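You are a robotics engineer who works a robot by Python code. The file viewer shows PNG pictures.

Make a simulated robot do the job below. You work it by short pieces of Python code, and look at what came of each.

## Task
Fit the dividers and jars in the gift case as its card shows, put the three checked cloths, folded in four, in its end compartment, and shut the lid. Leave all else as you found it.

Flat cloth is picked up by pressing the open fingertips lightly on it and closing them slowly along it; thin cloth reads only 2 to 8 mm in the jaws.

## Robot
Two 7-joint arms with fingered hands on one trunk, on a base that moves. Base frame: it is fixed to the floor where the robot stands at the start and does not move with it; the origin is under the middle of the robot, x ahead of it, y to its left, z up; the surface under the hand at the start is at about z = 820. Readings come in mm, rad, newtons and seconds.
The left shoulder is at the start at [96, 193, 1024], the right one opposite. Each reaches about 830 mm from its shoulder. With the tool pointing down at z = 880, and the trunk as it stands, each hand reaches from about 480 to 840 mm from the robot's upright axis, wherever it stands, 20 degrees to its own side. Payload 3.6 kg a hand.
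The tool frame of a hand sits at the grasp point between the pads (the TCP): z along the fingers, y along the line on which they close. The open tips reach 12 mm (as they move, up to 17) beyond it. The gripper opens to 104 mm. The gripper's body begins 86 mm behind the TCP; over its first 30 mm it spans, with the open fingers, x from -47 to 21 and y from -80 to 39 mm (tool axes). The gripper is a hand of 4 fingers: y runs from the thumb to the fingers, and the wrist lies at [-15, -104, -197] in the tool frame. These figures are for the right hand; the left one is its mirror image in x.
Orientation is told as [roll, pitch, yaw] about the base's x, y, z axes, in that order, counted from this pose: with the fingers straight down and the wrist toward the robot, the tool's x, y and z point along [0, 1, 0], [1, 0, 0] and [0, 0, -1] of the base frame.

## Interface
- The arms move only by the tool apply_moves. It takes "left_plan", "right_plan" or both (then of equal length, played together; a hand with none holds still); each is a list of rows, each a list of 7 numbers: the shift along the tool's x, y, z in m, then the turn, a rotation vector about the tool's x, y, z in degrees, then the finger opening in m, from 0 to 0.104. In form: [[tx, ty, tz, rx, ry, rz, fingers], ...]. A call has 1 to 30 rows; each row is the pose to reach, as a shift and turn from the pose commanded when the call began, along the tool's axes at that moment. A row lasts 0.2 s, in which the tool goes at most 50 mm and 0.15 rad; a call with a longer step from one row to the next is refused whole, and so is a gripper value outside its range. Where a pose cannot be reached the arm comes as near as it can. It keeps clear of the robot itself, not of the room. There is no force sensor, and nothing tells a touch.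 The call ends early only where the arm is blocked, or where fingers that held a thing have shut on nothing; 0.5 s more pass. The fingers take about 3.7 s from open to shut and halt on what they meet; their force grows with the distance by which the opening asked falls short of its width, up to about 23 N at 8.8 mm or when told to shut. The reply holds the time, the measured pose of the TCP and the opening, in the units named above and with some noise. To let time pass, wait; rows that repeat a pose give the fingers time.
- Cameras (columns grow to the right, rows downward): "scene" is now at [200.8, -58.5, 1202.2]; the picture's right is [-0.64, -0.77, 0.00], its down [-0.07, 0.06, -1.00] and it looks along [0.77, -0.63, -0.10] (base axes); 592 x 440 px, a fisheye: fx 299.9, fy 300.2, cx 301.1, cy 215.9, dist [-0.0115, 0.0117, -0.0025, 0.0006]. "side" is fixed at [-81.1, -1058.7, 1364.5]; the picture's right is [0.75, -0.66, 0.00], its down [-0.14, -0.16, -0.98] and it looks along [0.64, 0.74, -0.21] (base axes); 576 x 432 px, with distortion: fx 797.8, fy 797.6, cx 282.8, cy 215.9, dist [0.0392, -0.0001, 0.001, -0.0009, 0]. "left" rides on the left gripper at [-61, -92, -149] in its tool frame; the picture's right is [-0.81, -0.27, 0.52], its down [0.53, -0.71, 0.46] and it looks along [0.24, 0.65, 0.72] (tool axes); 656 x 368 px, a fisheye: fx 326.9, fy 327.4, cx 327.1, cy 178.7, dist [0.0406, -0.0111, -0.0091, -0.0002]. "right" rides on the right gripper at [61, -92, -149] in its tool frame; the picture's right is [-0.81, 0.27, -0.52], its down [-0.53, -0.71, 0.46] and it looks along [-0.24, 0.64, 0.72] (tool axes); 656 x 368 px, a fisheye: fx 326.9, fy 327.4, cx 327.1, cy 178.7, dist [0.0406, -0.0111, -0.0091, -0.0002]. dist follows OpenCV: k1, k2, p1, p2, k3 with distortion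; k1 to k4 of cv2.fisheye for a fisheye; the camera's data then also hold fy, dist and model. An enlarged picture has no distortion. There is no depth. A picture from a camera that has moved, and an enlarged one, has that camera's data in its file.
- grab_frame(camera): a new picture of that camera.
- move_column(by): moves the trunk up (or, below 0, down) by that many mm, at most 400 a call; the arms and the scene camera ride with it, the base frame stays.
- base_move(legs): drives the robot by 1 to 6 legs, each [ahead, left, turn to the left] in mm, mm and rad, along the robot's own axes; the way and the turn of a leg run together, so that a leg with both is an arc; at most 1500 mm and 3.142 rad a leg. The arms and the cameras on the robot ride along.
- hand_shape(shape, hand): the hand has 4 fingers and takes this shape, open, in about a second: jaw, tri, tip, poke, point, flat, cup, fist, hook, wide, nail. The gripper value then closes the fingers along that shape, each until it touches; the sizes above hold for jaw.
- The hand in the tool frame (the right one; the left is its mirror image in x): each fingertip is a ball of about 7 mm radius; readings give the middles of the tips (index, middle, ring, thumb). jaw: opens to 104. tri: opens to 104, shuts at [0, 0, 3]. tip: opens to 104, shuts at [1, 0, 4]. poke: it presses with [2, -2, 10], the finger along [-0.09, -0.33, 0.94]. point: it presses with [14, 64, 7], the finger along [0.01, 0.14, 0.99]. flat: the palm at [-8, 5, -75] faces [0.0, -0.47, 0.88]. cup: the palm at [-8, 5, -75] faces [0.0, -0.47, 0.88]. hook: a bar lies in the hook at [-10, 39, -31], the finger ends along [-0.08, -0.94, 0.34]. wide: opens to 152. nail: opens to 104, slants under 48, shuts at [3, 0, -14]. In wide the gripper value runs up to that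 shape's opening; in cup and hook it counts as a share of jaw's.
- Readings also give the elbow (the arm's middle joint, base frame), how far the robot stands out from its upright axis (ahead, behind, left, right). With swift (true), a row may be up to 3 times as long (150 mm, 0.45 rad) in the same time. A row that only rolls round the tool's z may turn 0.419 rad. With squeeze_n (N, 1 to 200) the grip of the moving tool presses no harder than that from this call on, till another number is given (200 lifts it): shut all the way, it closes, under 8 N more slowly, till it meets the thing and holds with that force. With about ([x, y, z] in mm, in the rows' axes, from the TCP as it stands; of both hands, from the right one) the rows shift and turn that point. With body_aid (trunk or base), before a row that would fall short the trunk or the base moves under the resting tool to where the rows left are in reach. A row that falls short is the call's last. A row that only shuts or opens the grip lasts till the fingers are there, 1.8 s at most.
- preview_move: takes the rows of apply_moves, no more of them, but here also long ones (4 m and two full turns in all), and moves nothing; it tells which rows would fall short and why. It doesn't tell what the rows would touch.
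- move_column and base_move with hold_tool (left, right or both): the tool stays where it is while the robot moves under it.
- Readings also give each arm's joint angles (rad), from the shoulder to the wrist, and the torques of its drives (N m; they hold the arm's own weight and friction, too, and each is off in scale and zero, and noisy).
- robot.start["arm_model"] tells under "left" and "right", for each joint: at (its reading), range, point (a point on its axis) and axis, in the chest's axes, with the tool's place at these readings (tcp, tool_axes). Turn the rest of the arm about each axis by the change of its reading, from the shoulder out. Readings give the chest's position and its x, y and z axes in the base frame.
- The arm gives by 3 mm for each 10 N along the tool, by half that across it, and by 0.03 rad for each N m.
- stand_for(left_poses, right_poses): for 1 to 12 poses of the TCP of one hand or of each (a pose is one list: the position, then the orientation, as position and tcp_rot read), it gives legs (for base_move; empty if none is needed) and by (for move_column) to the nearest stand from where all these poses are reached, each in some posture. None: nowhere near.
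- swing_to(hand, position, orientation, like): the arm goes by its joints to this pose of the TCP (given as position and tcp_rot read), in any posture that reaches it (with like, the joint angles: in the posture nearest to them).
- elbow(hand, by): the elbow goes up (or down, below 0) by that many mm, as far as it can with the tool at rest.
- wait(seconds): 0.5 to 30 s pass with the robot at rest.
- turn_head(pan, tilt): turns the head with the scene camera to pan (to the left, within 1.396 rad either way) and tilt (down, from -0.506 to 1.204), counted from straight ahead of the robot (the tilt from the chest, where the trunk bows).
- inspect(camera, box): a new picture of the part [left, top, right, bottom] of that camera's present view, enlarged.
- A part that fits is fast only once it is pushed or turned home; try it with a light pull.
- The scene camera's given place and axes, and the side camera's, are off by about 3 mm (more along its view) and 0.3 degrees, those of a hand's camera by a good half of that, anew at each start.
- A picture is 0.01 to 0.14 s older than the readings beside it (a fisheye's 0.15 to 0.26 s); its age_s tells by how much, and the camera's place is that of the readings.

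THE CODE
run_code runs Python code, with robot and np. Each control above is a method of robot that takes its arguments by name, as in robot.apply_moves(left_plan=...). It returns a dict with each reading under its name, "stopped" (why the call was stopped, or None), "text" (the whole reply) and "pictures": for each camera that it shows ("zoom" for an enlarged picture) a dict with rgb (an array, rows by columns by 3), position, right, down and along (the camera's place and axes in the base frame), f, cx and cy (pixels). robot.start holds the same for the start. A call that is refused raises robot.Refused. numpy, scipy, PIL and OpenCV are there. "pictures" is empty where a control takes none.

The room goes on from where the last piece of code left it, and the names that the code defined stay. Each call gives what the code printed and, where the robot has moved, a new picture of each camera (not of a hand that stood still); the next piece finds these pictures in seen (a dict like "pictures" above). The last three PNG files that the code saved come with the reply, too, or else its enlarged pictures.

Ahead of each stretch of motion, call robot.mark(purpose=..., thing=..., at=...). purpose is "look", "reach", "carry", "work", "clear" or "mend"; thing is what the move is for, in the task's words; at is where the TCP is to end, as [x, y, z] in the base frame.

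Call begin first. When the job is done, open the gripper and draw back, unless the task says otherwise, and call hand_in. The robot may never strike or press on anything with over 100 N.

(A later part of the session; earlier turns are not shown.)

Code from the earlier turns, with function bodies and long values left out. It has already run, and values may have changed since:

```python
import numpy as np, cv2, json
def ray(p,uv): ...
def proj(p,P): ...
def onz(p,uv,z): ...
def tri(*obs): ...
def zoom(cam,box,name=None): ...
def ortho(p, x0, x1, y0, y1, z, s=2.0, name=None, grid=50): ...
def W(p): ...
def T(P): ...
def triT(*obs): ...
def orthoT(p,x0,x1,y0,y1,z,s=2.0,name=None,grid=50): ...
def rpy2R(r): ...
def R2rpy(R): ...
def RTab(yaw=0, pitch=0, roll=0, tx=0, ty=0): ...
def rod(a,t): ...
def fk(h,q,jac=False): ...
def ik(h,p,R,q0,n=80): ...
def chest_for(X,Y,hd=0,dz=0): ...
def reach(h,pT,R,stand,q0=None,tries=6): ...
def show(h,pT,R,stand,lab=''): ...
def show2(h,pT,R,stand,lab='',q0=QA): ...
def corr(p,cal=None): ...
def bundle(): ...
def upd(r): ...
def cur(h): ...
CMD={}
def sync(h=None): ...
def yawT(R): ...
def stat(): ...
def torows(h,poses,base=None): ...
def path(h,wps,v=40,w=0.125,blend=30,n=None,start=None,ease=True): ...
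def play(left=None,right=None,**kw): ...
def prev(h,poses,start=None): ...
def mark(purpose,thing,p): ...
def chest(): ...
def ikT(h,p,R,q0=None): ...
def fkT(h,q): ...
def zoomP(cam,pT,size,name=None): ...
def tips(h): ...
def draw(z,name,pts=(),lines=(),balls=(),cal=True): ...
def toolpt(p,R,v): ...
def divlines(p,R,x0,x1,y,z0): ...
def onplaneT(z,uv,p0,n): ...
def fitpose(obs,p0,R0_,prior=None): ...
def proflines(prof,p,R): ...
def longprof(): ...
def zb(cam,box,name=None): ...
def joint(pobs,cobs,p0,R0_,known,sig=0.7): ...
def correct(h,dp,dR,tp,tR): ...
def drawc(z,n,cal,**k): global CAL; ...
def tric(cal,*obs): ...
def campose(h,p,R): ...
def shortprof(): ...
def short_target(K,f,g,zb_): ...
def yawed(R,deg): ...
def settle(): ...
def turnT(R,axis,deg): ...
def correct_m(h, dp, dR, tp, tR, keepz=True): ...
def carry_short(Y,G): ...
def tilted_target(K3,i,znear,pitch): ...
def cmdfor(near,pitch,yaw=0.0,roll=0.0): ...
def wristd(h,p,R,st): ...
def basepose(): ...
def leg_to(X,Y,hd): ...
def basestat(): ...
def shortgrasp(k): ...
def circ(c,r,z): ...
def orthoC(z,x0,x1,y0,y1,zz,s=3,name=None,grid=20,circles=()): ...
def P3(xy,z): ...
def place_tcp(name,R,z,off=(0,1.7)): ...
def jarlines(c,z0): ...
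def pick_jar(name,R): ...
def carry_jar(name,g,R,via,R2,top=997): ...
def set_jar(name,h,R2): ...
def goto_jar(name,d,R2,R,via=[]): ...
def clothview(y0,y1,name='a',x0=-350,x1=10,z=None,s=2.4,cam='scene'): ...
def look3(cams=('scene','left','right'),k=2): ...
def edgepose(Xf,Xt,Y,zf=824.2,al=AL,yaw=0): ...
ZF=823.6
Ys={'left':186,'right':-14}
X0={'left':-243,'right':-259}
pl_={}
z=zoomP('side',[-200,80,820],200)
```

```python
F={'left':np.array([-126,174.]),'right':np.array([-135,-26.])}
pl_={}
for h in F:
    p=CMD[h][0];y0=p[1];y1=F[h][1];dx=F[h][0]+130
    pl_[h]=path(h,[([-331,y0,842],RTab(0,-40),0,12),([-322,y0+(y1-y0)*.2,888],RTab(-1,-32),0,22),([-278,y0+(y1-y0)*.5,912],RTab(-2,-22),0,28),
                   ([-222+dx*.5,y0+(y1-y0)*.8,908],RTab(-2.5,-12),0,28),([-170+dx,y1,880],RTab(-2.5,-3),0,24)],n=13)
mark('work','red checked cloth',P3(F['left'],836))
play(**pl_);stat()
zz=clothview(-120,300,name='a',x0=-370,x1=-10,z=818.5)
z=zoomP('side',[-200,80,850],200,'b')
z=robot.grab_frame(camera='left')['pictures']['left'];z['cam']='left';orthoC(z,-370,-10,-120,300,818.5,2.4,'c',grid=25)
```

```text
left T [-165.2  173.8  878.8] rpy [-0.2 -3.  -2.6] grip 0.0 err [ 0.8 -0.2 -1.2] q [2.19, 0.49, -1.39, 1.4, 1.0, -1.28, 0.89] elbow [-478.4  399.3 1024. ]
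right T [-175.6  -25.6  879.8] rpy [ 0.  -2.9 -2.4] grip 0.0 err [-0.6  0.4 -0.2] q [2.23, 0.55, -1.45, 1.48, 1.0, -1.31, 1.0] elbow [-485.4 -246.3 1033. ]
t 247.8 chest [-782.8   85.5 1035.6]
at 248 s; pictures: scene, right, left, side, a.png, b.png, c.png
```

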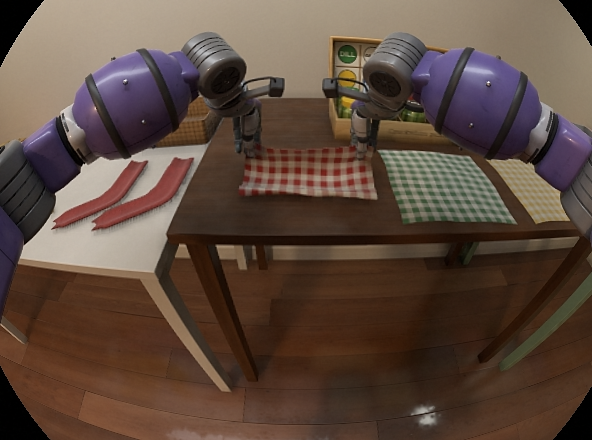

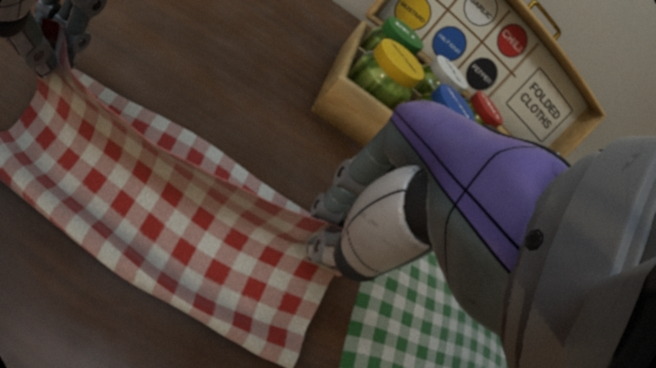

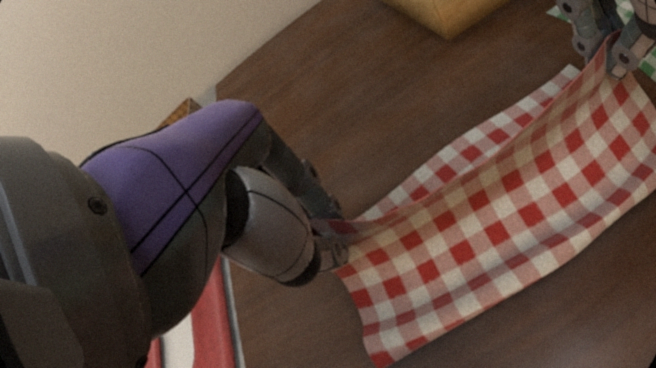

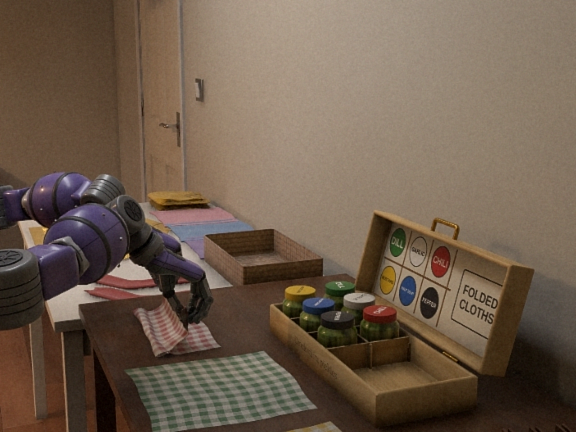

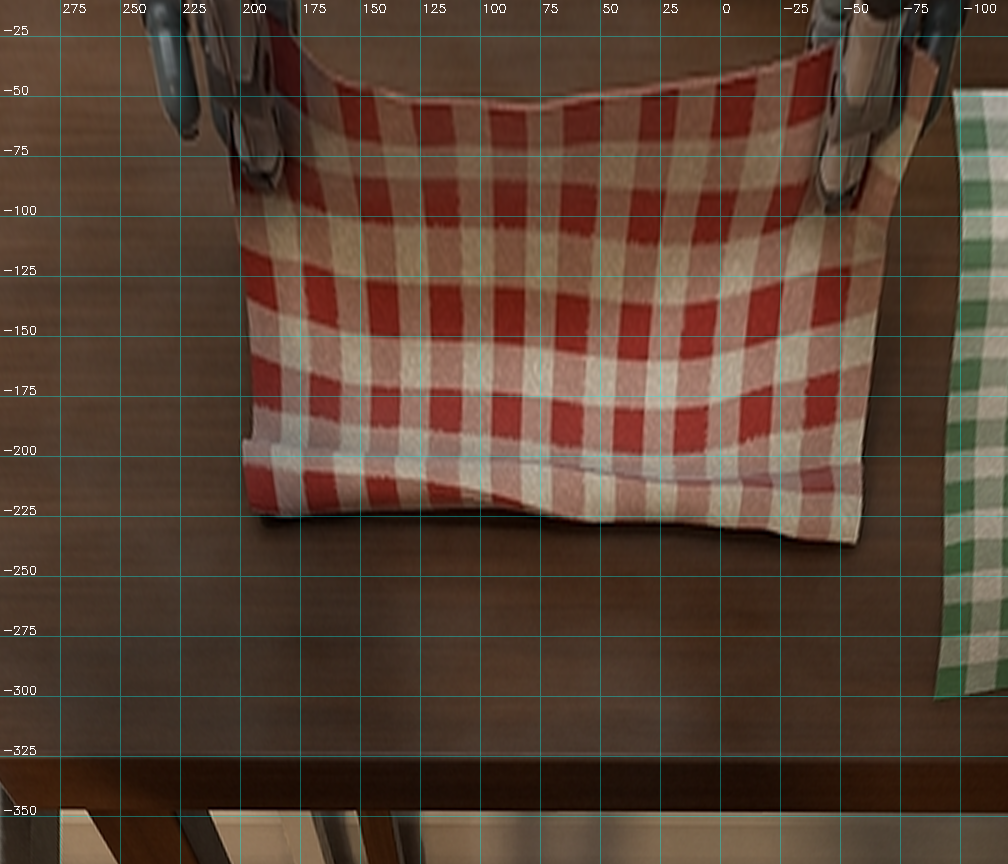

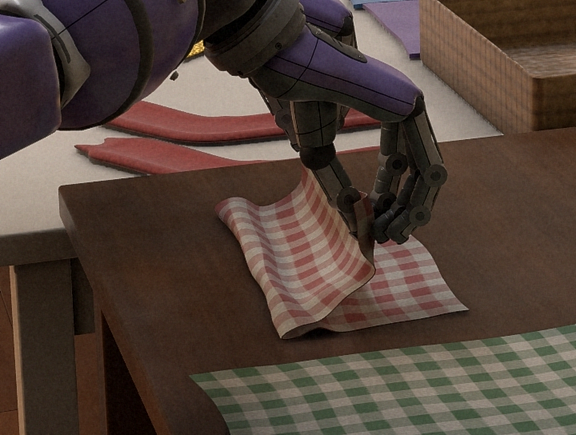

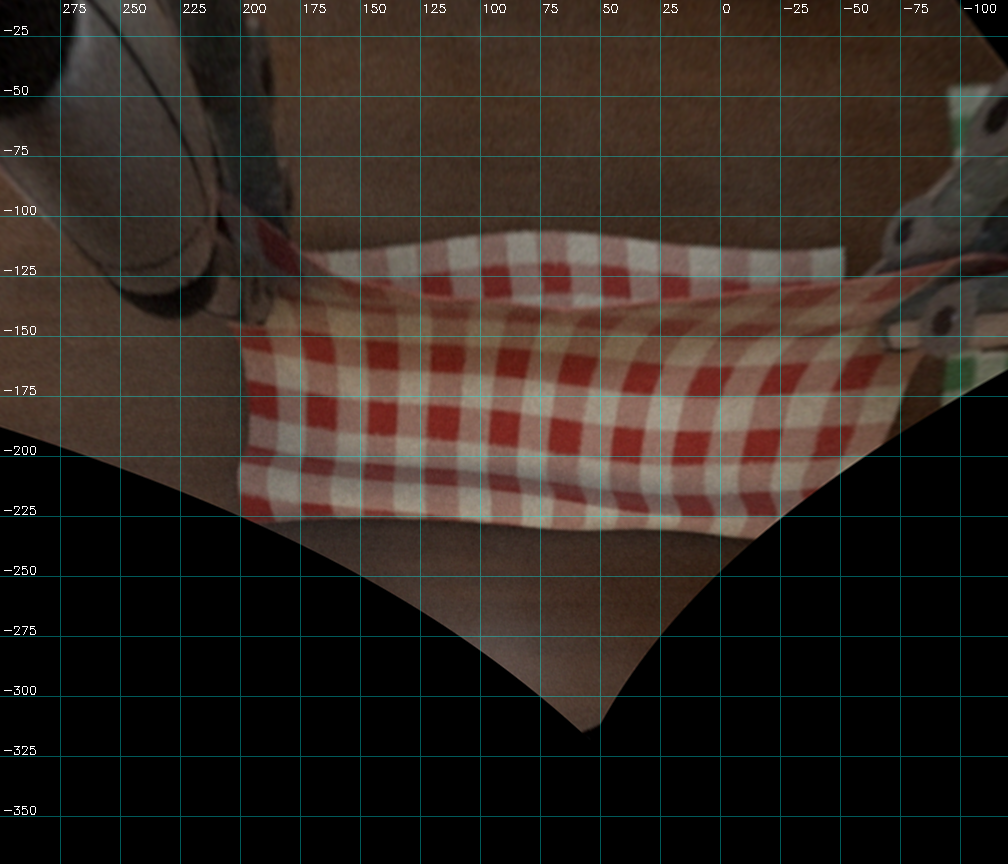

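```python
F={'left':np.array([-142,174.]),'right':np.array([-141,-26.])}
pl_={}
for h in F:
    R=RTab(0,3)
    pl_[h]=path(h,[(P3(F[h]+[-5,0],852),R,0,18),(P3(F[h],837),R,0,10)],n=5)
play(**pl_)
mark('clear','red checked cloth',P3(F['left']+[5,0],890))
for h in F:
    R=CMD[h][1]
    a=[(P3(F[h],837),R,22),(P3(F[h]+[4,0],838),R,36),(P3(F[h]+[8,0],841),R,50)]
    pl_[h]=a+path(h,[(P3(F[h]+[14,0],858),R,64,9),(P3(F[h]+[10,0],890),RTab(0,0),64,18)],start=a[-1])
play(**pl_);settle();stat()
zz=clothview(-120,300,name='a',x0=-370,x1=-10,z=820)
z=zoomP('side',[-180,70,830],160,'b')
z=robot.grab_frame(camera='left')['pictures']['left'];z['cam']='left';orthoC(z,-370,-10,-120,300,820,2.4,'c',grid=25)
```

```text
left T [-131.7  174.2  889.3] rpy [-0.   0.2 -0. ] grip 62.6 err [ 0.3  0.2 -0.7] q [2.23, 0.35, -1.38, 1.1, 1.06, -1.28, 0.76] elbow [-464.2  358.8 1036. ]
right T [-131.   -26.3  889.8] rpy [-0.1 -0.   0.1] grip 64.9 err [ 0.  -0.3 -0.2] q [2.26, 0.41, -1.43, 1.13, 1.11, -1.25, 0.75] elbow [-468.9 -205.5 1041. ]
t 252.8 chest [-782.8   85.5 1035.6]
at 253 s; pictures: scene, right, left, side, a.png, b.png, c.png
```

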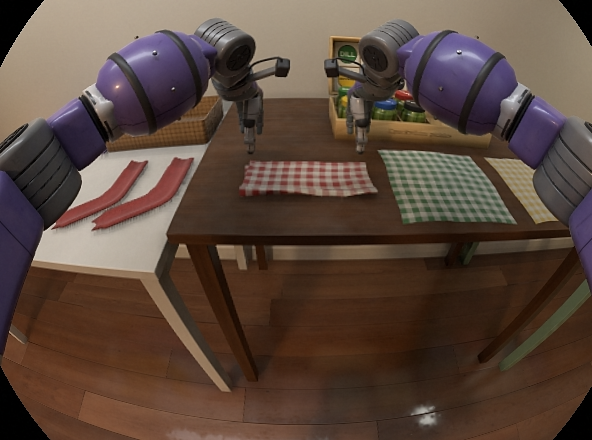

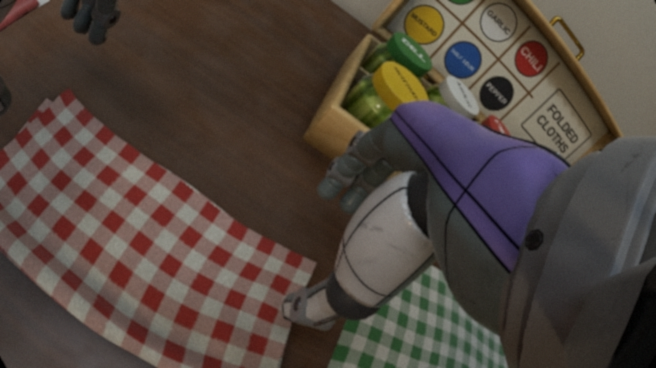

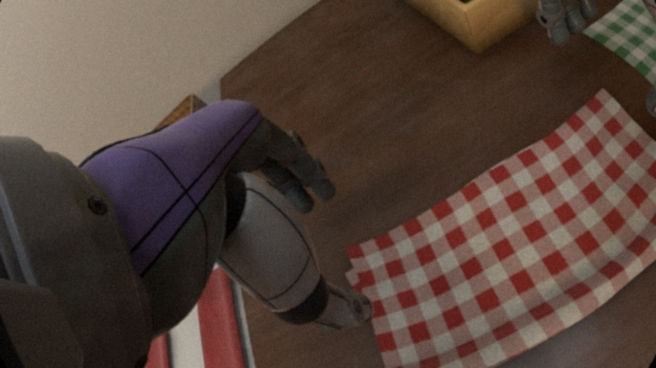

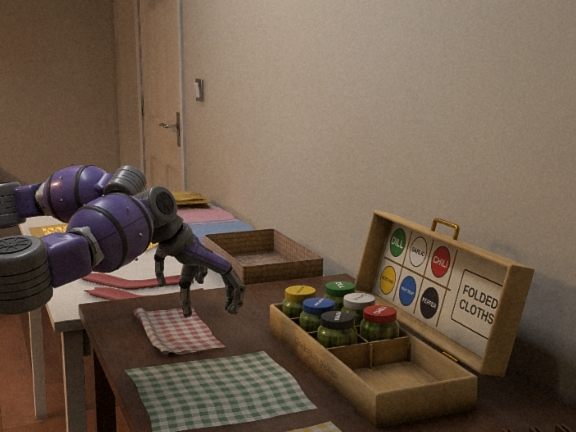

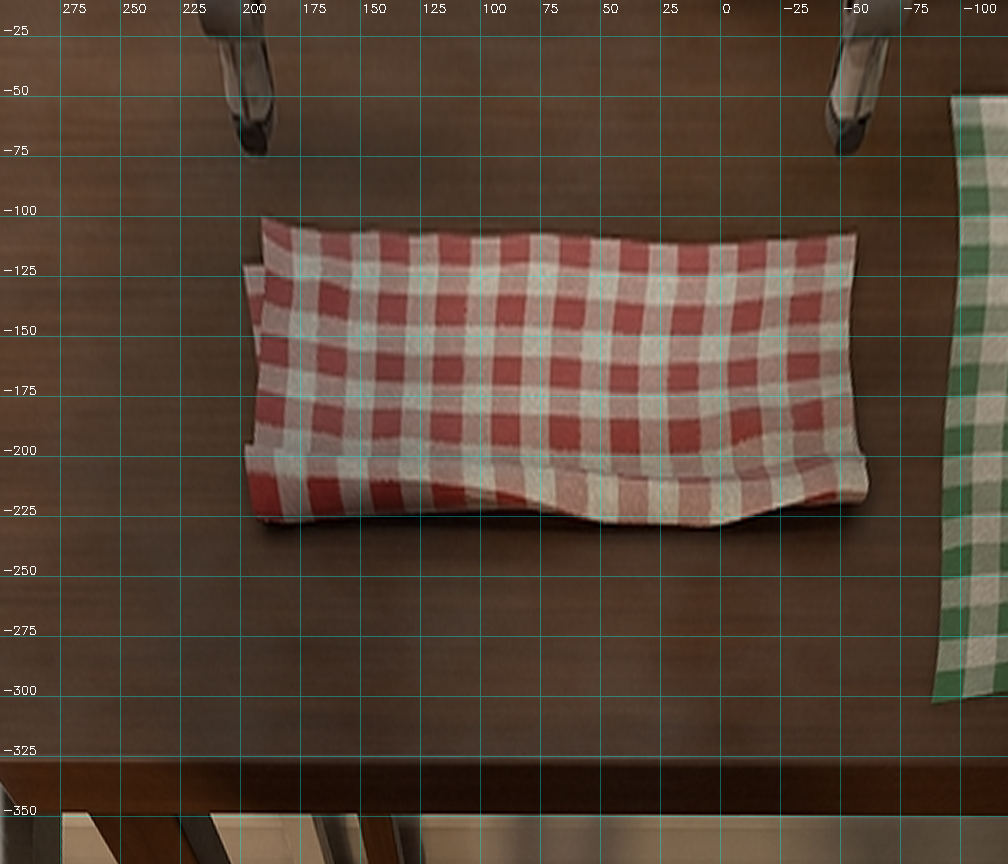

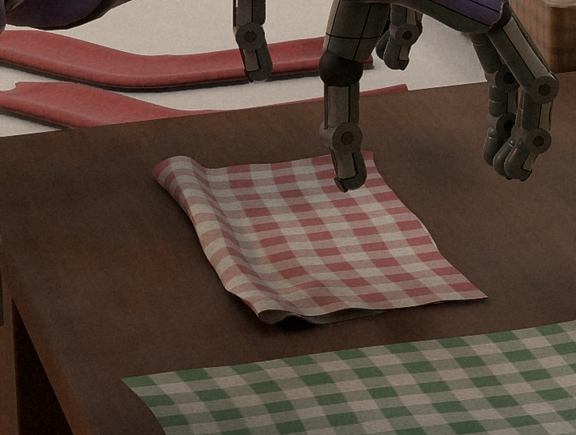

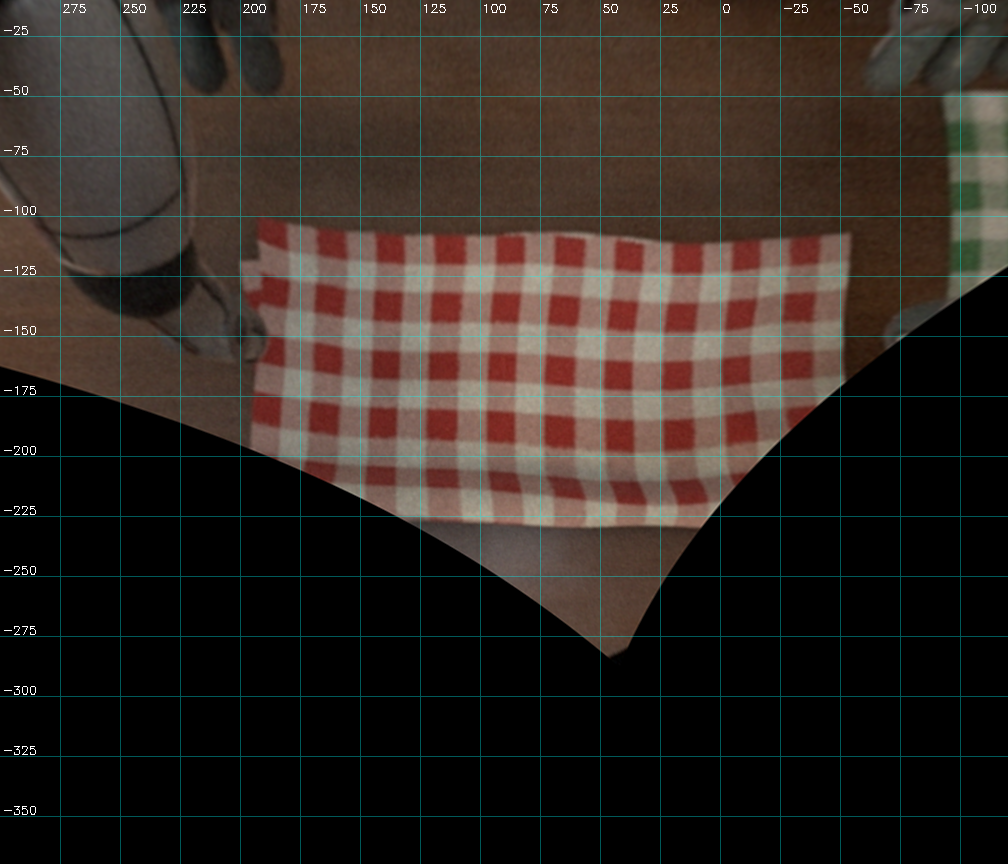

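```python
C0=np.array([-166,72.]);C1=np.array([-176,60.]);zc=829.3
st=(-862.6,85.3,0)
for y,c in((60,C0),(15,C0),(-30,C1),(-38,C1)): show2('right',P3(c,zc),RTab(y,-0.8),st,str(y))
show2('left',[-300,330,905],RTab(-10,-25),st)
mark('reach','red checked cloth',P3(C0,zc))
Rr=path('right',[(P3(C0+[0,-15],872),RTab(52,-0.8),104,25),(P3(C0,848),RTab(60,-0.8),104,15),(P3(C0,836),RTab(60,-0.8),104,8),(P3(C0,zc),RTab(60,-0.8),104,5)],w=0.13)
L=path('left',[([-190,290,900],RTab(-8,-10),64,45),([-300,330,905],RTab(-10,-25),64,30)],n=len(Rr))
print(len(Rr),robot.preview_move(left_plan=torows('left',L),right_plan=torows('right',Rr))['text'][:200])
```

```text
60       right [-166.    72.   829.3] err 0.0 q [2.12, 0.28, -1.35, 0.9, 1.69, -1.08, -0.51] elbow [-459.8 -166.8 1002.4]
15       right [-166.    72.   829.3] err 0.0 q [2.23, 0.34, -1.6, 1.26, 1.15, -1.05, 0.79] elbow [-462.6 -182.3 1028.7]
-30      right [-176.    60.   829.3] err 0.1 q [2.31, 0.15, -1.73, 1.17, 1.05, -1.47, 1.6] elbow [-455.  -126.  1048.9]
-38      right [-176.    60.   829.3] err 0.0 q [2.31, 0.09, -1.74, 1.08, 1.07, -1.54, 1.68] elbow [-454.4 -107.5 1048.6]
         left [-300, 330, 905] err 0.0 q [2.18, 1.38, -1.48, 2.26, 0.76, -0.87, 1.01] elbow [-678.5  578.6 1023.6]
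14 every row is in reach
left fingertips at the last pose, as now bent (base frame): [[724.0, 455.0, 918.0], [732.0, 470.0, 918.0], [740.0, 484.0, 921.0], [664.0, 496.0, 885.0]]
right fingertips at the l
at 253 s; pictures: scene, side
```

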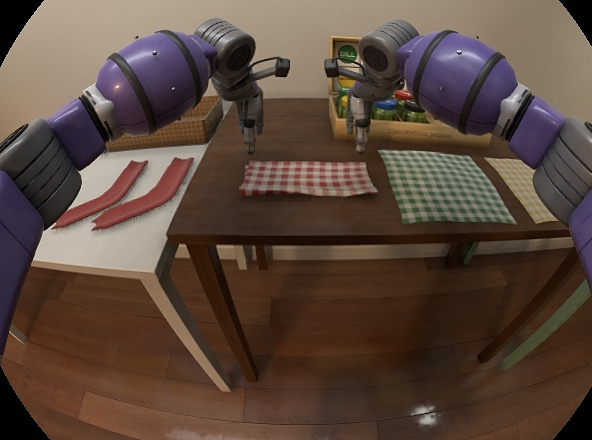

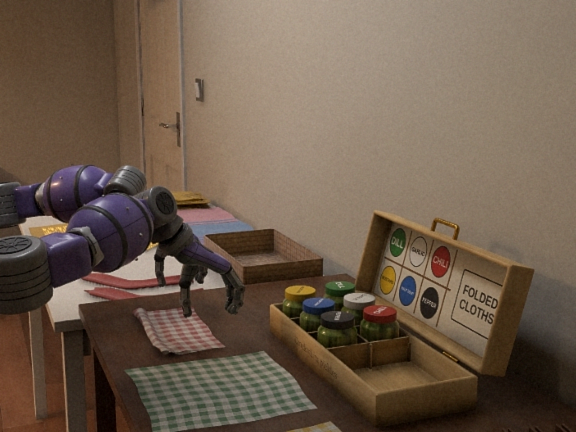

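```python
L=path('left',[([-190,275,900],RTab(-8,-10),64,45),([-300,300,905],RTab(-10,-25),64,30)],n=len(Rr))
play(left=L,right=Rr)
mark('work','red checked cloth',P3(C1,zc))
play(right=path('right',[(P3(C0+(C1-C0)*.3,zc),RTab(35,-0.8),104)],w=0.1));stat()
print(np.round(tips('right'),1).tolist())
zz=clothview(-120,300,name='a',x0=-370,x1=-10,z=820)
z=zoomP('side',[-180,70,830],160,'b')
```

```text
left T [-299.5  300.5  904.2] rpy [  0.2 -25.  -10. ] grip 62.6 err [ 0.5  0.5 -0.8] q [2.02, 1.28, -1.31, 2.28, 0.7, -0.98, 1.06] elbow [-653.3  569.1 1010. ]
right T [-168.3   69.5  831.5] rpy [ 0.  -1.3 35.2] grip 96.6 err [0.7 1.1 2.2] q [2.11, 0.37, -1.38, 1.2, 1.28, -1.03, 0.23] elbow [-466.6 -194.1  999. ]
t 257.8 chest [-783.1   85.6 1035.8]
[[-123.9, 108.2, 829.8], [-113.6, 93.4, 828.6], [-103.9, 80.4, 831.8], [-216.0, 35.5, 828.0]]
at 259 s; pictures: scene, right, left, side, a.png, b.png
```

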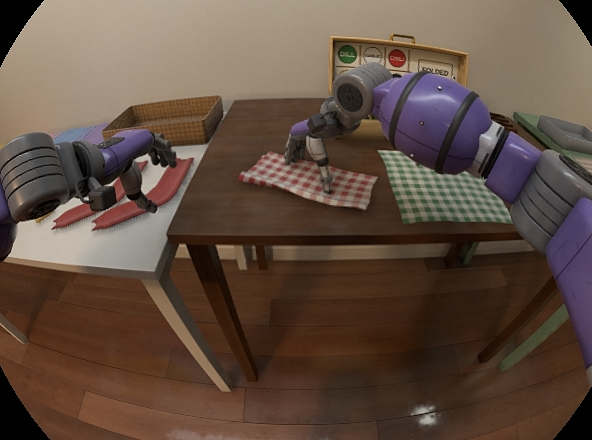

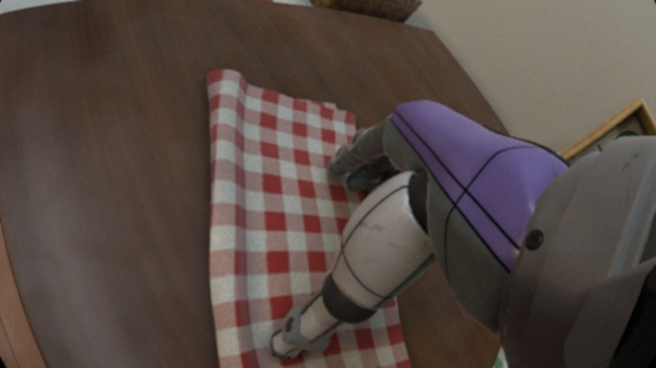

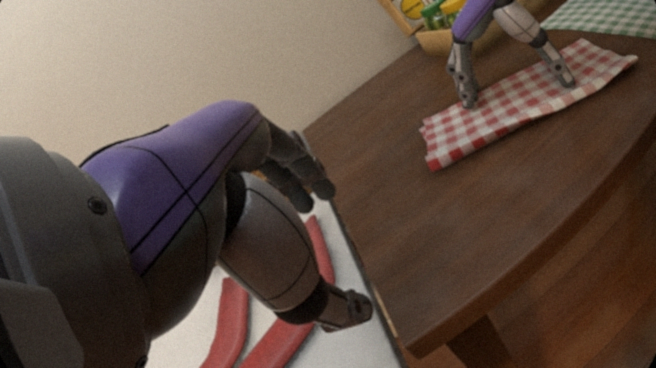

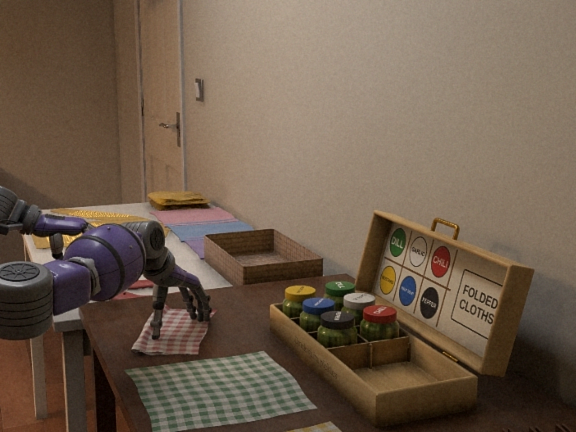

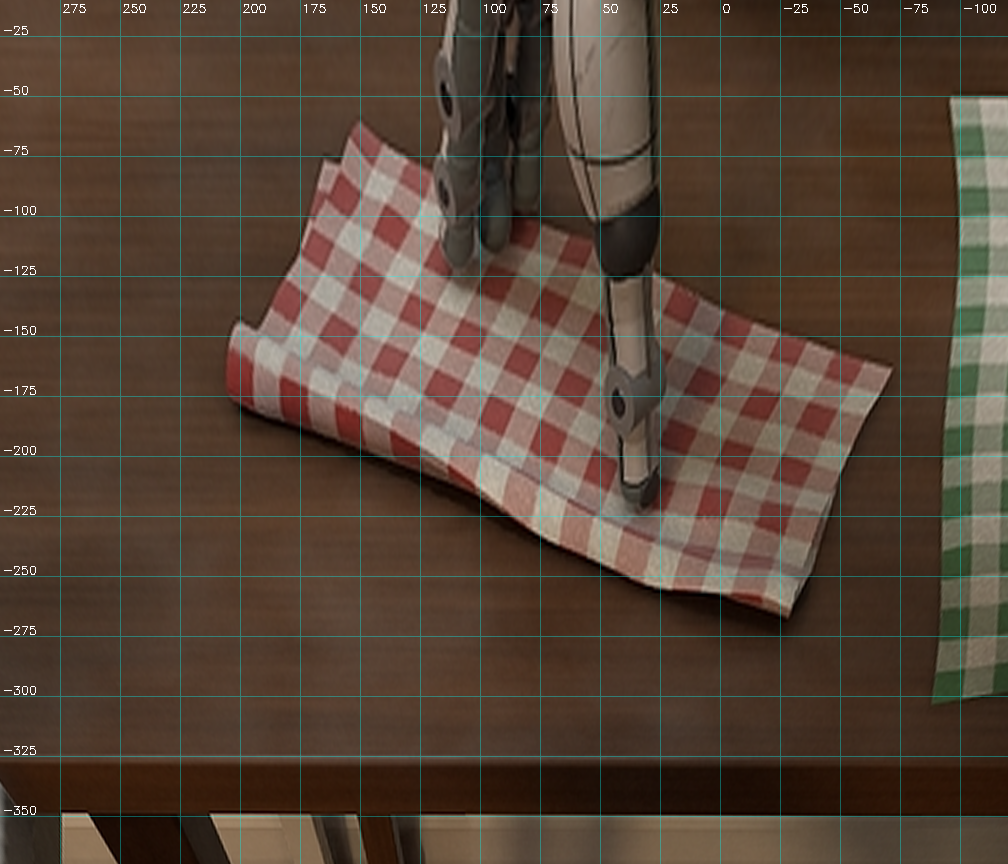

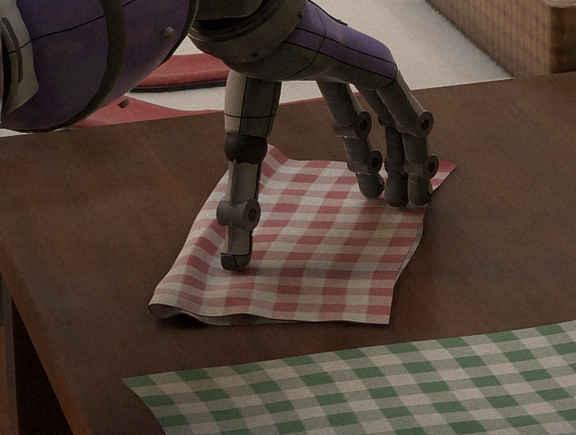

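```python
C1=np.array([-192,62.])
mark('work','red checked cloth',P3(C1,zc))
play(right=path('right',[(P3(C1,zc),RTab(-32,-0.8),104)],w=0.11));stat()
print(np.round(tips('right'),1).tolist())
zz=clothview(-120,300,name='a',x0=-370,x1=-10,z=820)
z=zoomP('side',[-180,70,830],180);orthoC(z,-370,-10,-120,300,820,2.4,'b',grid=25)
z=robot.grab_frame(camera='left')['pictures']['left'];z['cam']='left';orthoC(z,-370,-10,-120,300,820,2.4,'c',grid=25)
```

```text
left T [-299.8  300.3  904.5] rpy [  0.2 -25.  -10.1] grip 62.6 err [ 0.2  0.3 -0.5] q [2.02, 1.28, -1.31, 2.28, 0.7, -0.98, 1.06] elbow [-653.3  569.1 1010. ]
right T [-191.6   62.7  831.4] rpy [  0.1  -1.  -31.8] grip 92.0 err [0.4 0.7 2.1] q [2.16, 0.18, -1.48, 1.25, 0.84, -1.65, 1.58] elbow [-454.5 -131.6 1012. ]
t 261.7 chest [-783.3   85.5 1036.4]
[[-138.6, 36.9, 829.4], [-146.1, 21.2, 828.6], [-156.4, 7.7, 831.2], [-241.2, 94.8, 830.2]]
at 263 s; pictures: scene, right, side, a.png, b.png, c.png
```

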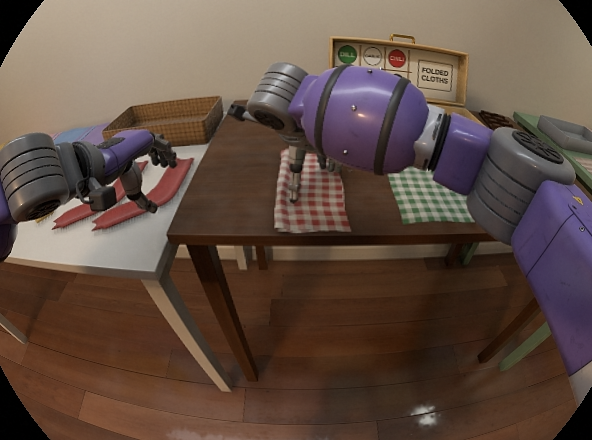

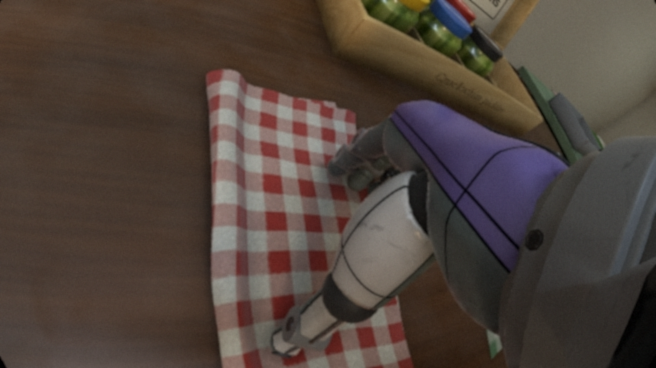

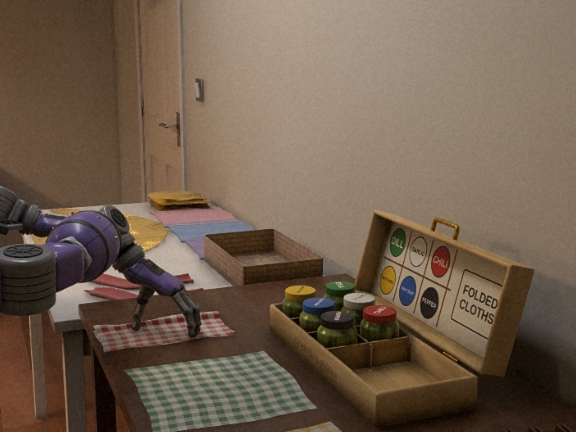

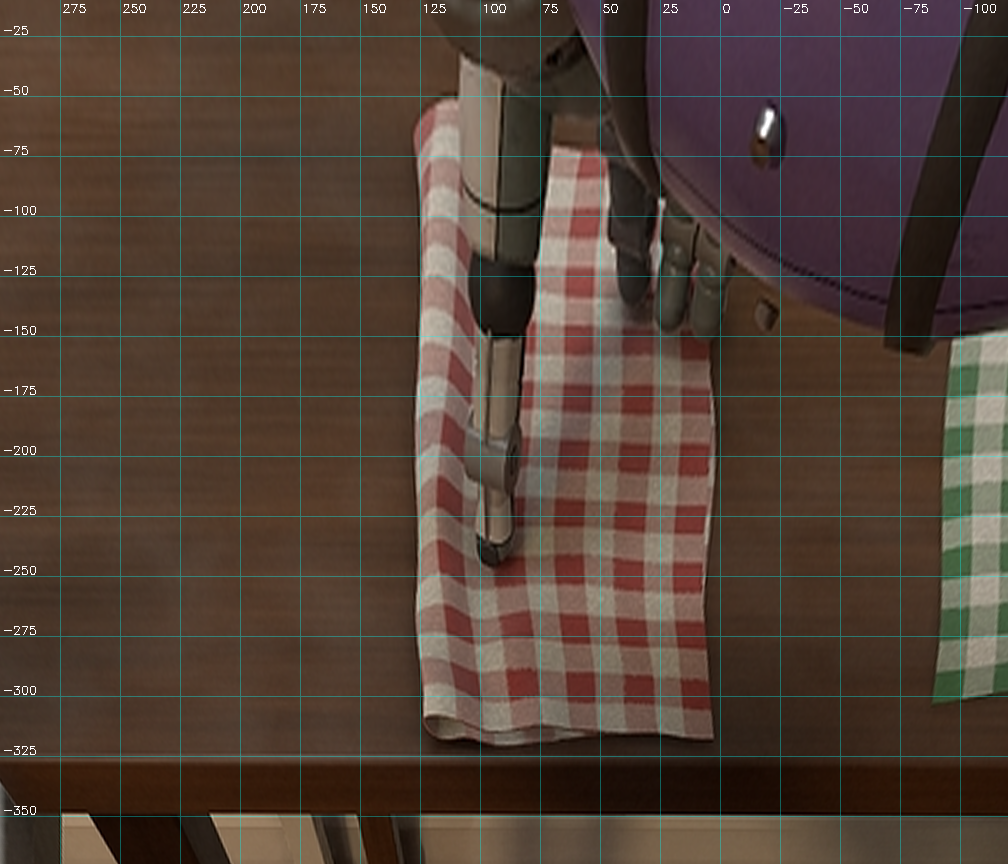

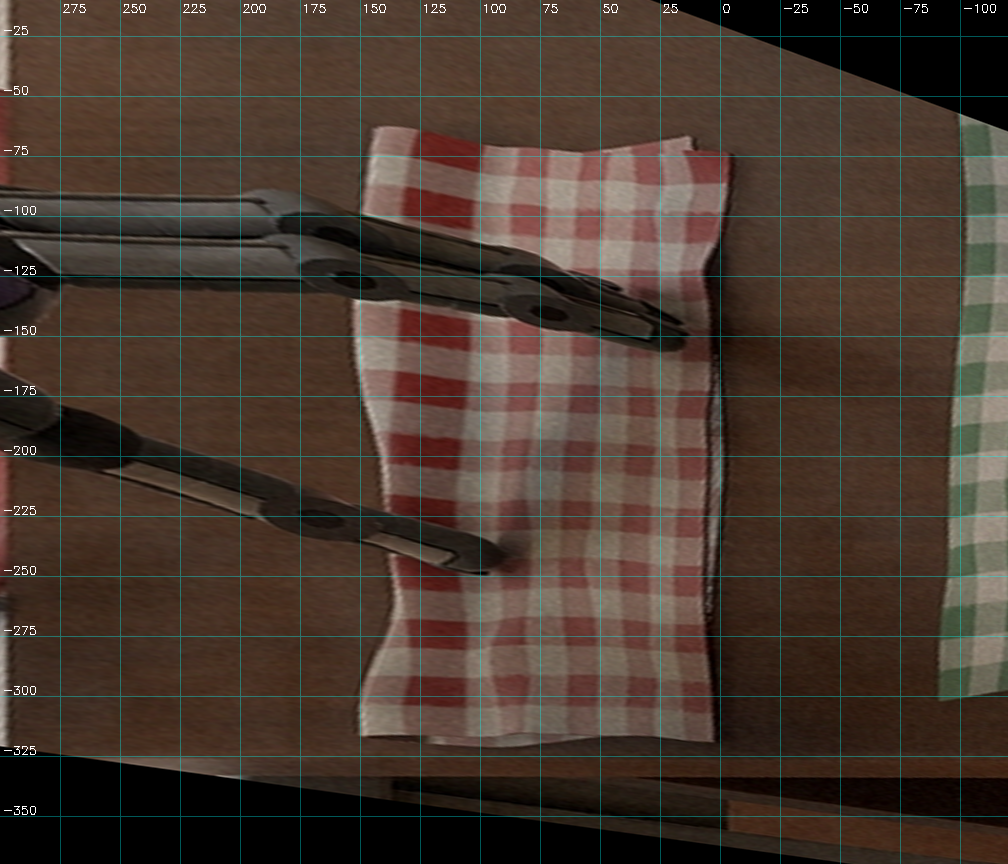

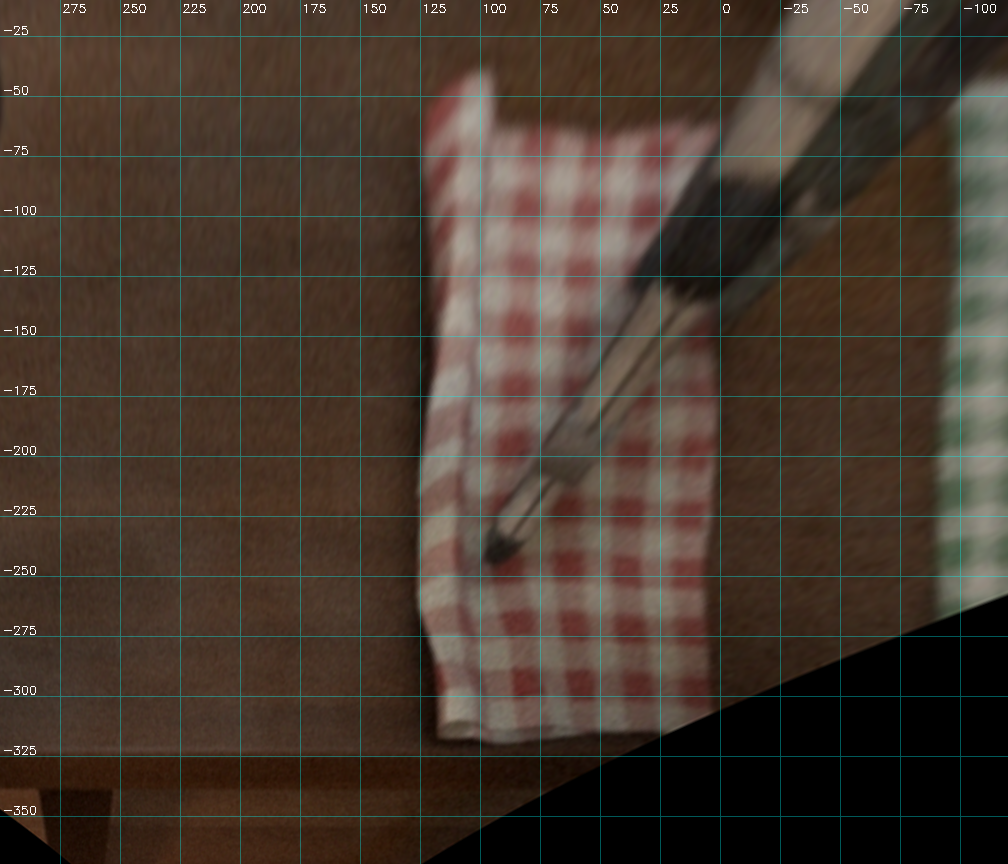

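```python
def feed(Y,X0,zf,Xt=-333.5,al0=38,step=3.3,Xend=-321.5):
    a=[edgepose(X0,Xt-2,Y,zf+3,al0),edgepose(X0,Xt-2,Y,zf,al0)]
    n=int(np.ceil((X0-(Xend+1))/step))
    for s in np.linspace(0,1,n+1)[1:]:
        xf=X0+(Xend+1-X0)*s;k=np.clip((X0-xf)/max(X0+308,5),0,1)
        a.append(edgepose(xf,Xt-2*(1-k),Y,zf+1.2*np.clip((-315-xf)/5.5,0,1),al0+(42-al0)*k))
    p,R,g=edgepose(Xend,Xt-.5,Y,zf+2.2,42);return a+[(p,R,0),(p,R,0)]
Fd=feed(66,-289,824.9)
p,R,g=Fd[0]
mark('reach','red checked cloth',p)
a=path('right',[(P3(C1,846),RTab(-30,-2),104,9),([-255,64,872],RTab(-12,-20),g,30),([p[0]-3,66,858],R,g,25),(p+[-1,0,12],R,g,16),(p+[0,0,4],R,g,8)],w=0.13)
print(len(a));play(right=a);stat();print(np.round(tips('right'),1).tolist())
zoomP('left',[-310,66,822],110,'a');zoomP('side',[-300,60,820],110,'b');zoomP('right',[-310,66,822],200,'c')
```

```text
13
left T [-299.6  300.3  904.4] rpy [  0.2 -25.  -10. ] grip 62.6 err [ 0.4  0.3 -0.6] q [2.03, 1.28, -1.3, 2.29, 0.7, -0.99, 1.06] elbow [-653.3  569.1 1009. ]
right T [-313.7   65.8  817. ] rpy [ -0.1 -38.    0.1] grip 43.3 err [ 0.1 -0.2  0.3] q [2.12, 0.48, -1.91, 2.23, 0.01, -1.73, 1.87] elbow [-478.7 -225.9  986. ]
t 265.9 chest [-782.6   85.4 1034.9]
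[[-288.9, 71.2, 832.3], [-288.0, 54.6, 832.1], [-290.3, 38.4, 835.8], [-336.0, 65.5, 795.7]]
at 266 s; pictures: scene, right, side, a.png, b.png, c.png
```

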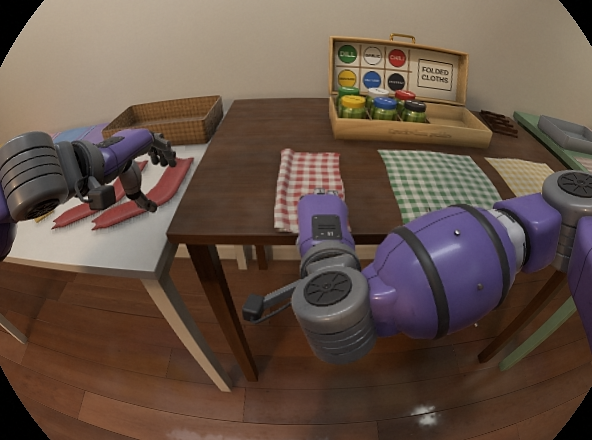

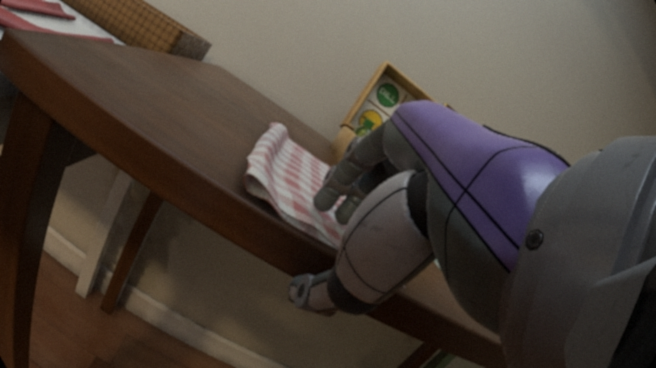

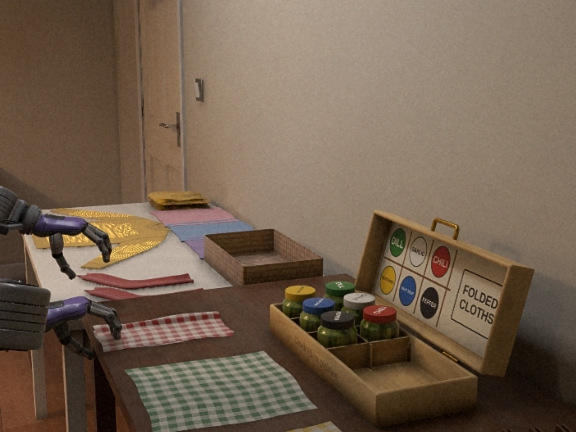

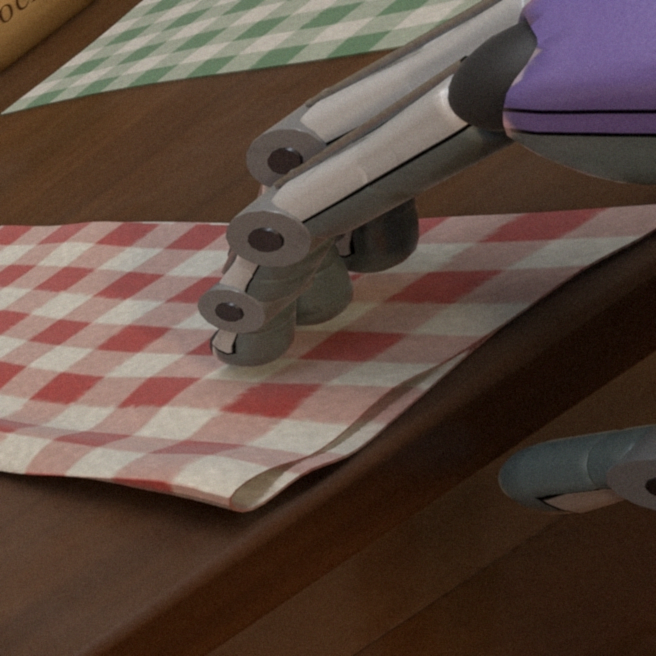

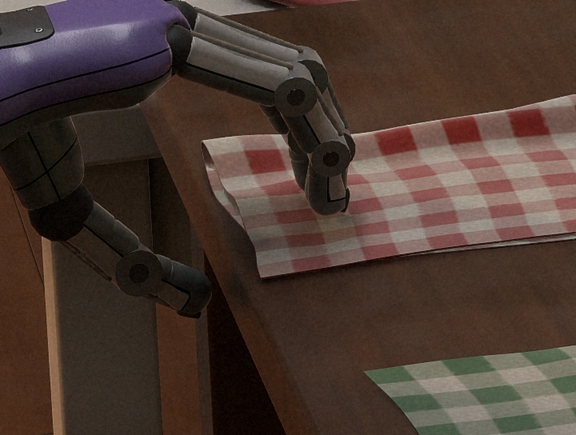

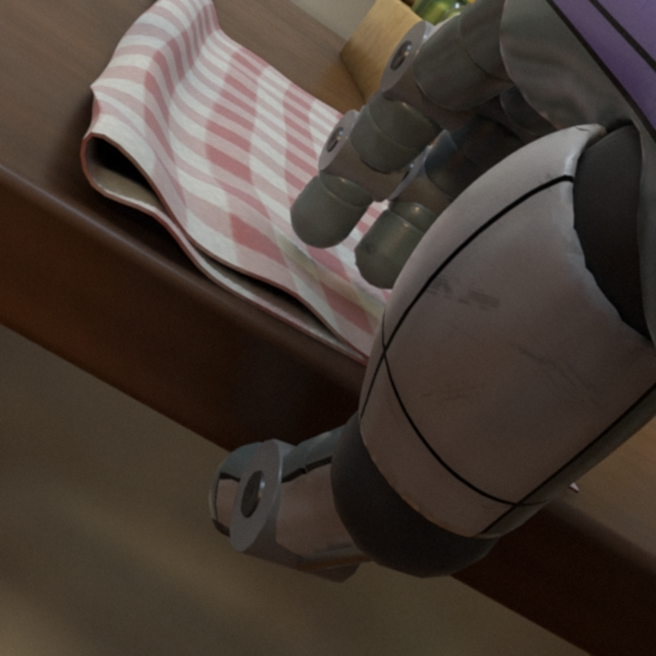

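```python
mark('work','red checked cloth',Fd[-1][0])
play(right=Fd);stat();print(np.round(tips('right'),1).tolist())
zoomP('left',[-320,66,822],110,'a');zoomP('side',[-310,60,820],110,'b');zoomP('right',[-320,76,822],160,'c')
```

```text
left T [-299.7  300.4  904.4] rpy [  0.2 -25.  -10. ] grip 62.6 err [ 0.3  0.4 -0.6] q [2.03, 1.28, -1.3, 2.29, 0.7, -0.99, 1.06] elbow [-653.3  569.1 1009. ]
right T [-329.6   66.1  825.2] rpy [  0.3 -42.1  -0.1] grip 2.9 err [-0.1  0.1  0.9] q [2.11, 0.46, -1.95, 2.29, -0.09, -1.83, 1.89] elbow [-477.2 -221.2  982. ]
t 269.2 chest [-782.9   85.6 1034.9]
[[-321.2, 70.9, 827.7], [-321.2, 54.4, 828.1], [-326.5, 37.5, 828.3], [-332.9, 65.6, 819.9]]
at 269 s; pictures: scene, right, side, a.png, b.png, c.png
```

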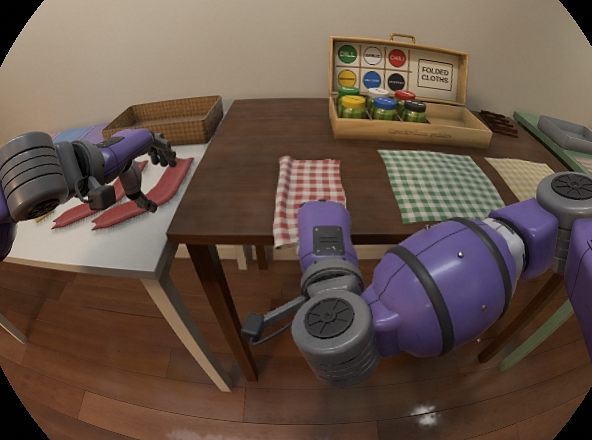

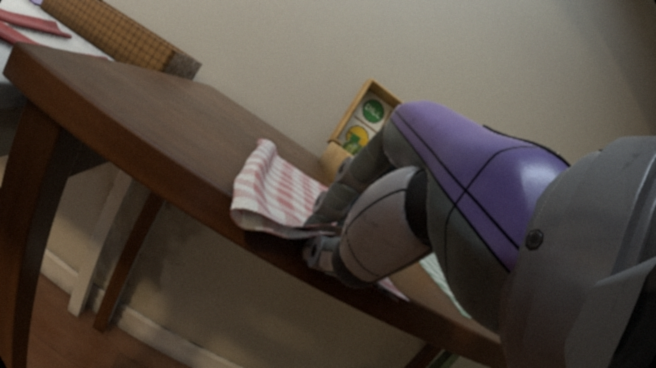

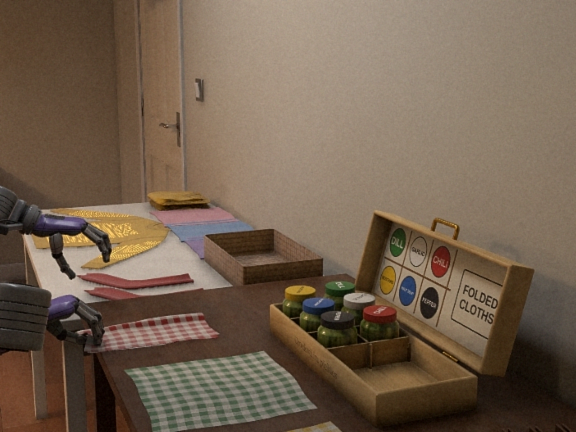

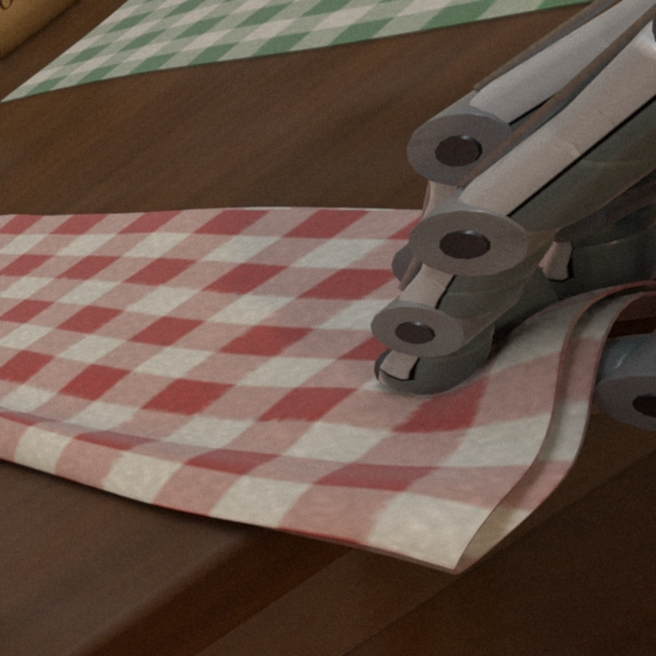

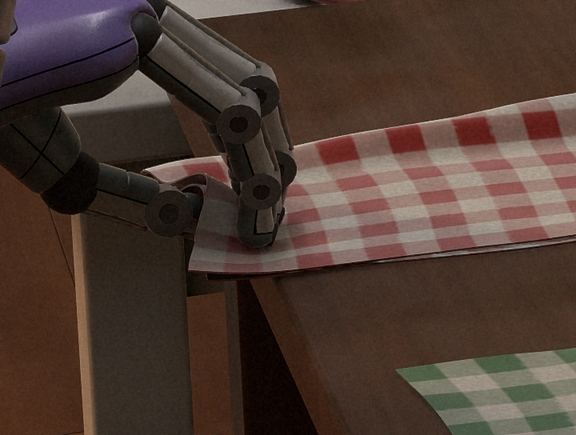

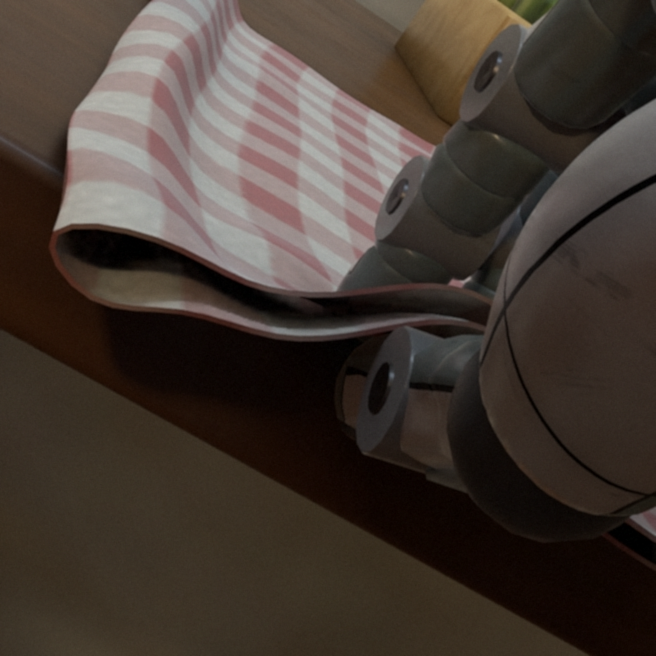

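```python
mark('work','red checked cloth',[-190,66,842])
a=path('right',[([-335,66,845],RTab(0,-39),0,14),([-338,66,895],RTab(0,-26),0,24),([-320,66,928],RTab(0,-16),0,24),([-280,66,925],RTab(0,-8),0,24)])
play(right=a);stat()
zz=clothview(-120,300,name='a',x0=-370,x1=-10,z=820)
z=zoomP('side',[-250,60,860],180,'b')
z=robot.grab_frame(camera='left')['pictures']['left'];z['cam']='left';orthoC(z,-370,-10,-120,300,820,2.4,'c',grid=25)
```

```text
left T [-299.6  300.1  904.5] rpy [  0.2 -25.  -10.1] grip 62.6 err [ 0.4  0.1 -0.5] q [2.02, 1.28, -1.31, 2.28, 0.69, -0.98, 1.06] elbow [-653.3  569.1 1012. ]
right T [-280.    66.1  925.3] rpy [-0.2 -8.   0.1] grip 2.5 err [0.  0.1 0.3] q [2.32, 0.48, -1.44, 1.9, 0.94, -1.57, 1.37] elbow [-479.7 -226.3 1061. ]
t 271.4 chest [-783.6   85.4 1038.2]
at 272 s; pictures: scene, right, side, a.png, b.png, c.png
```

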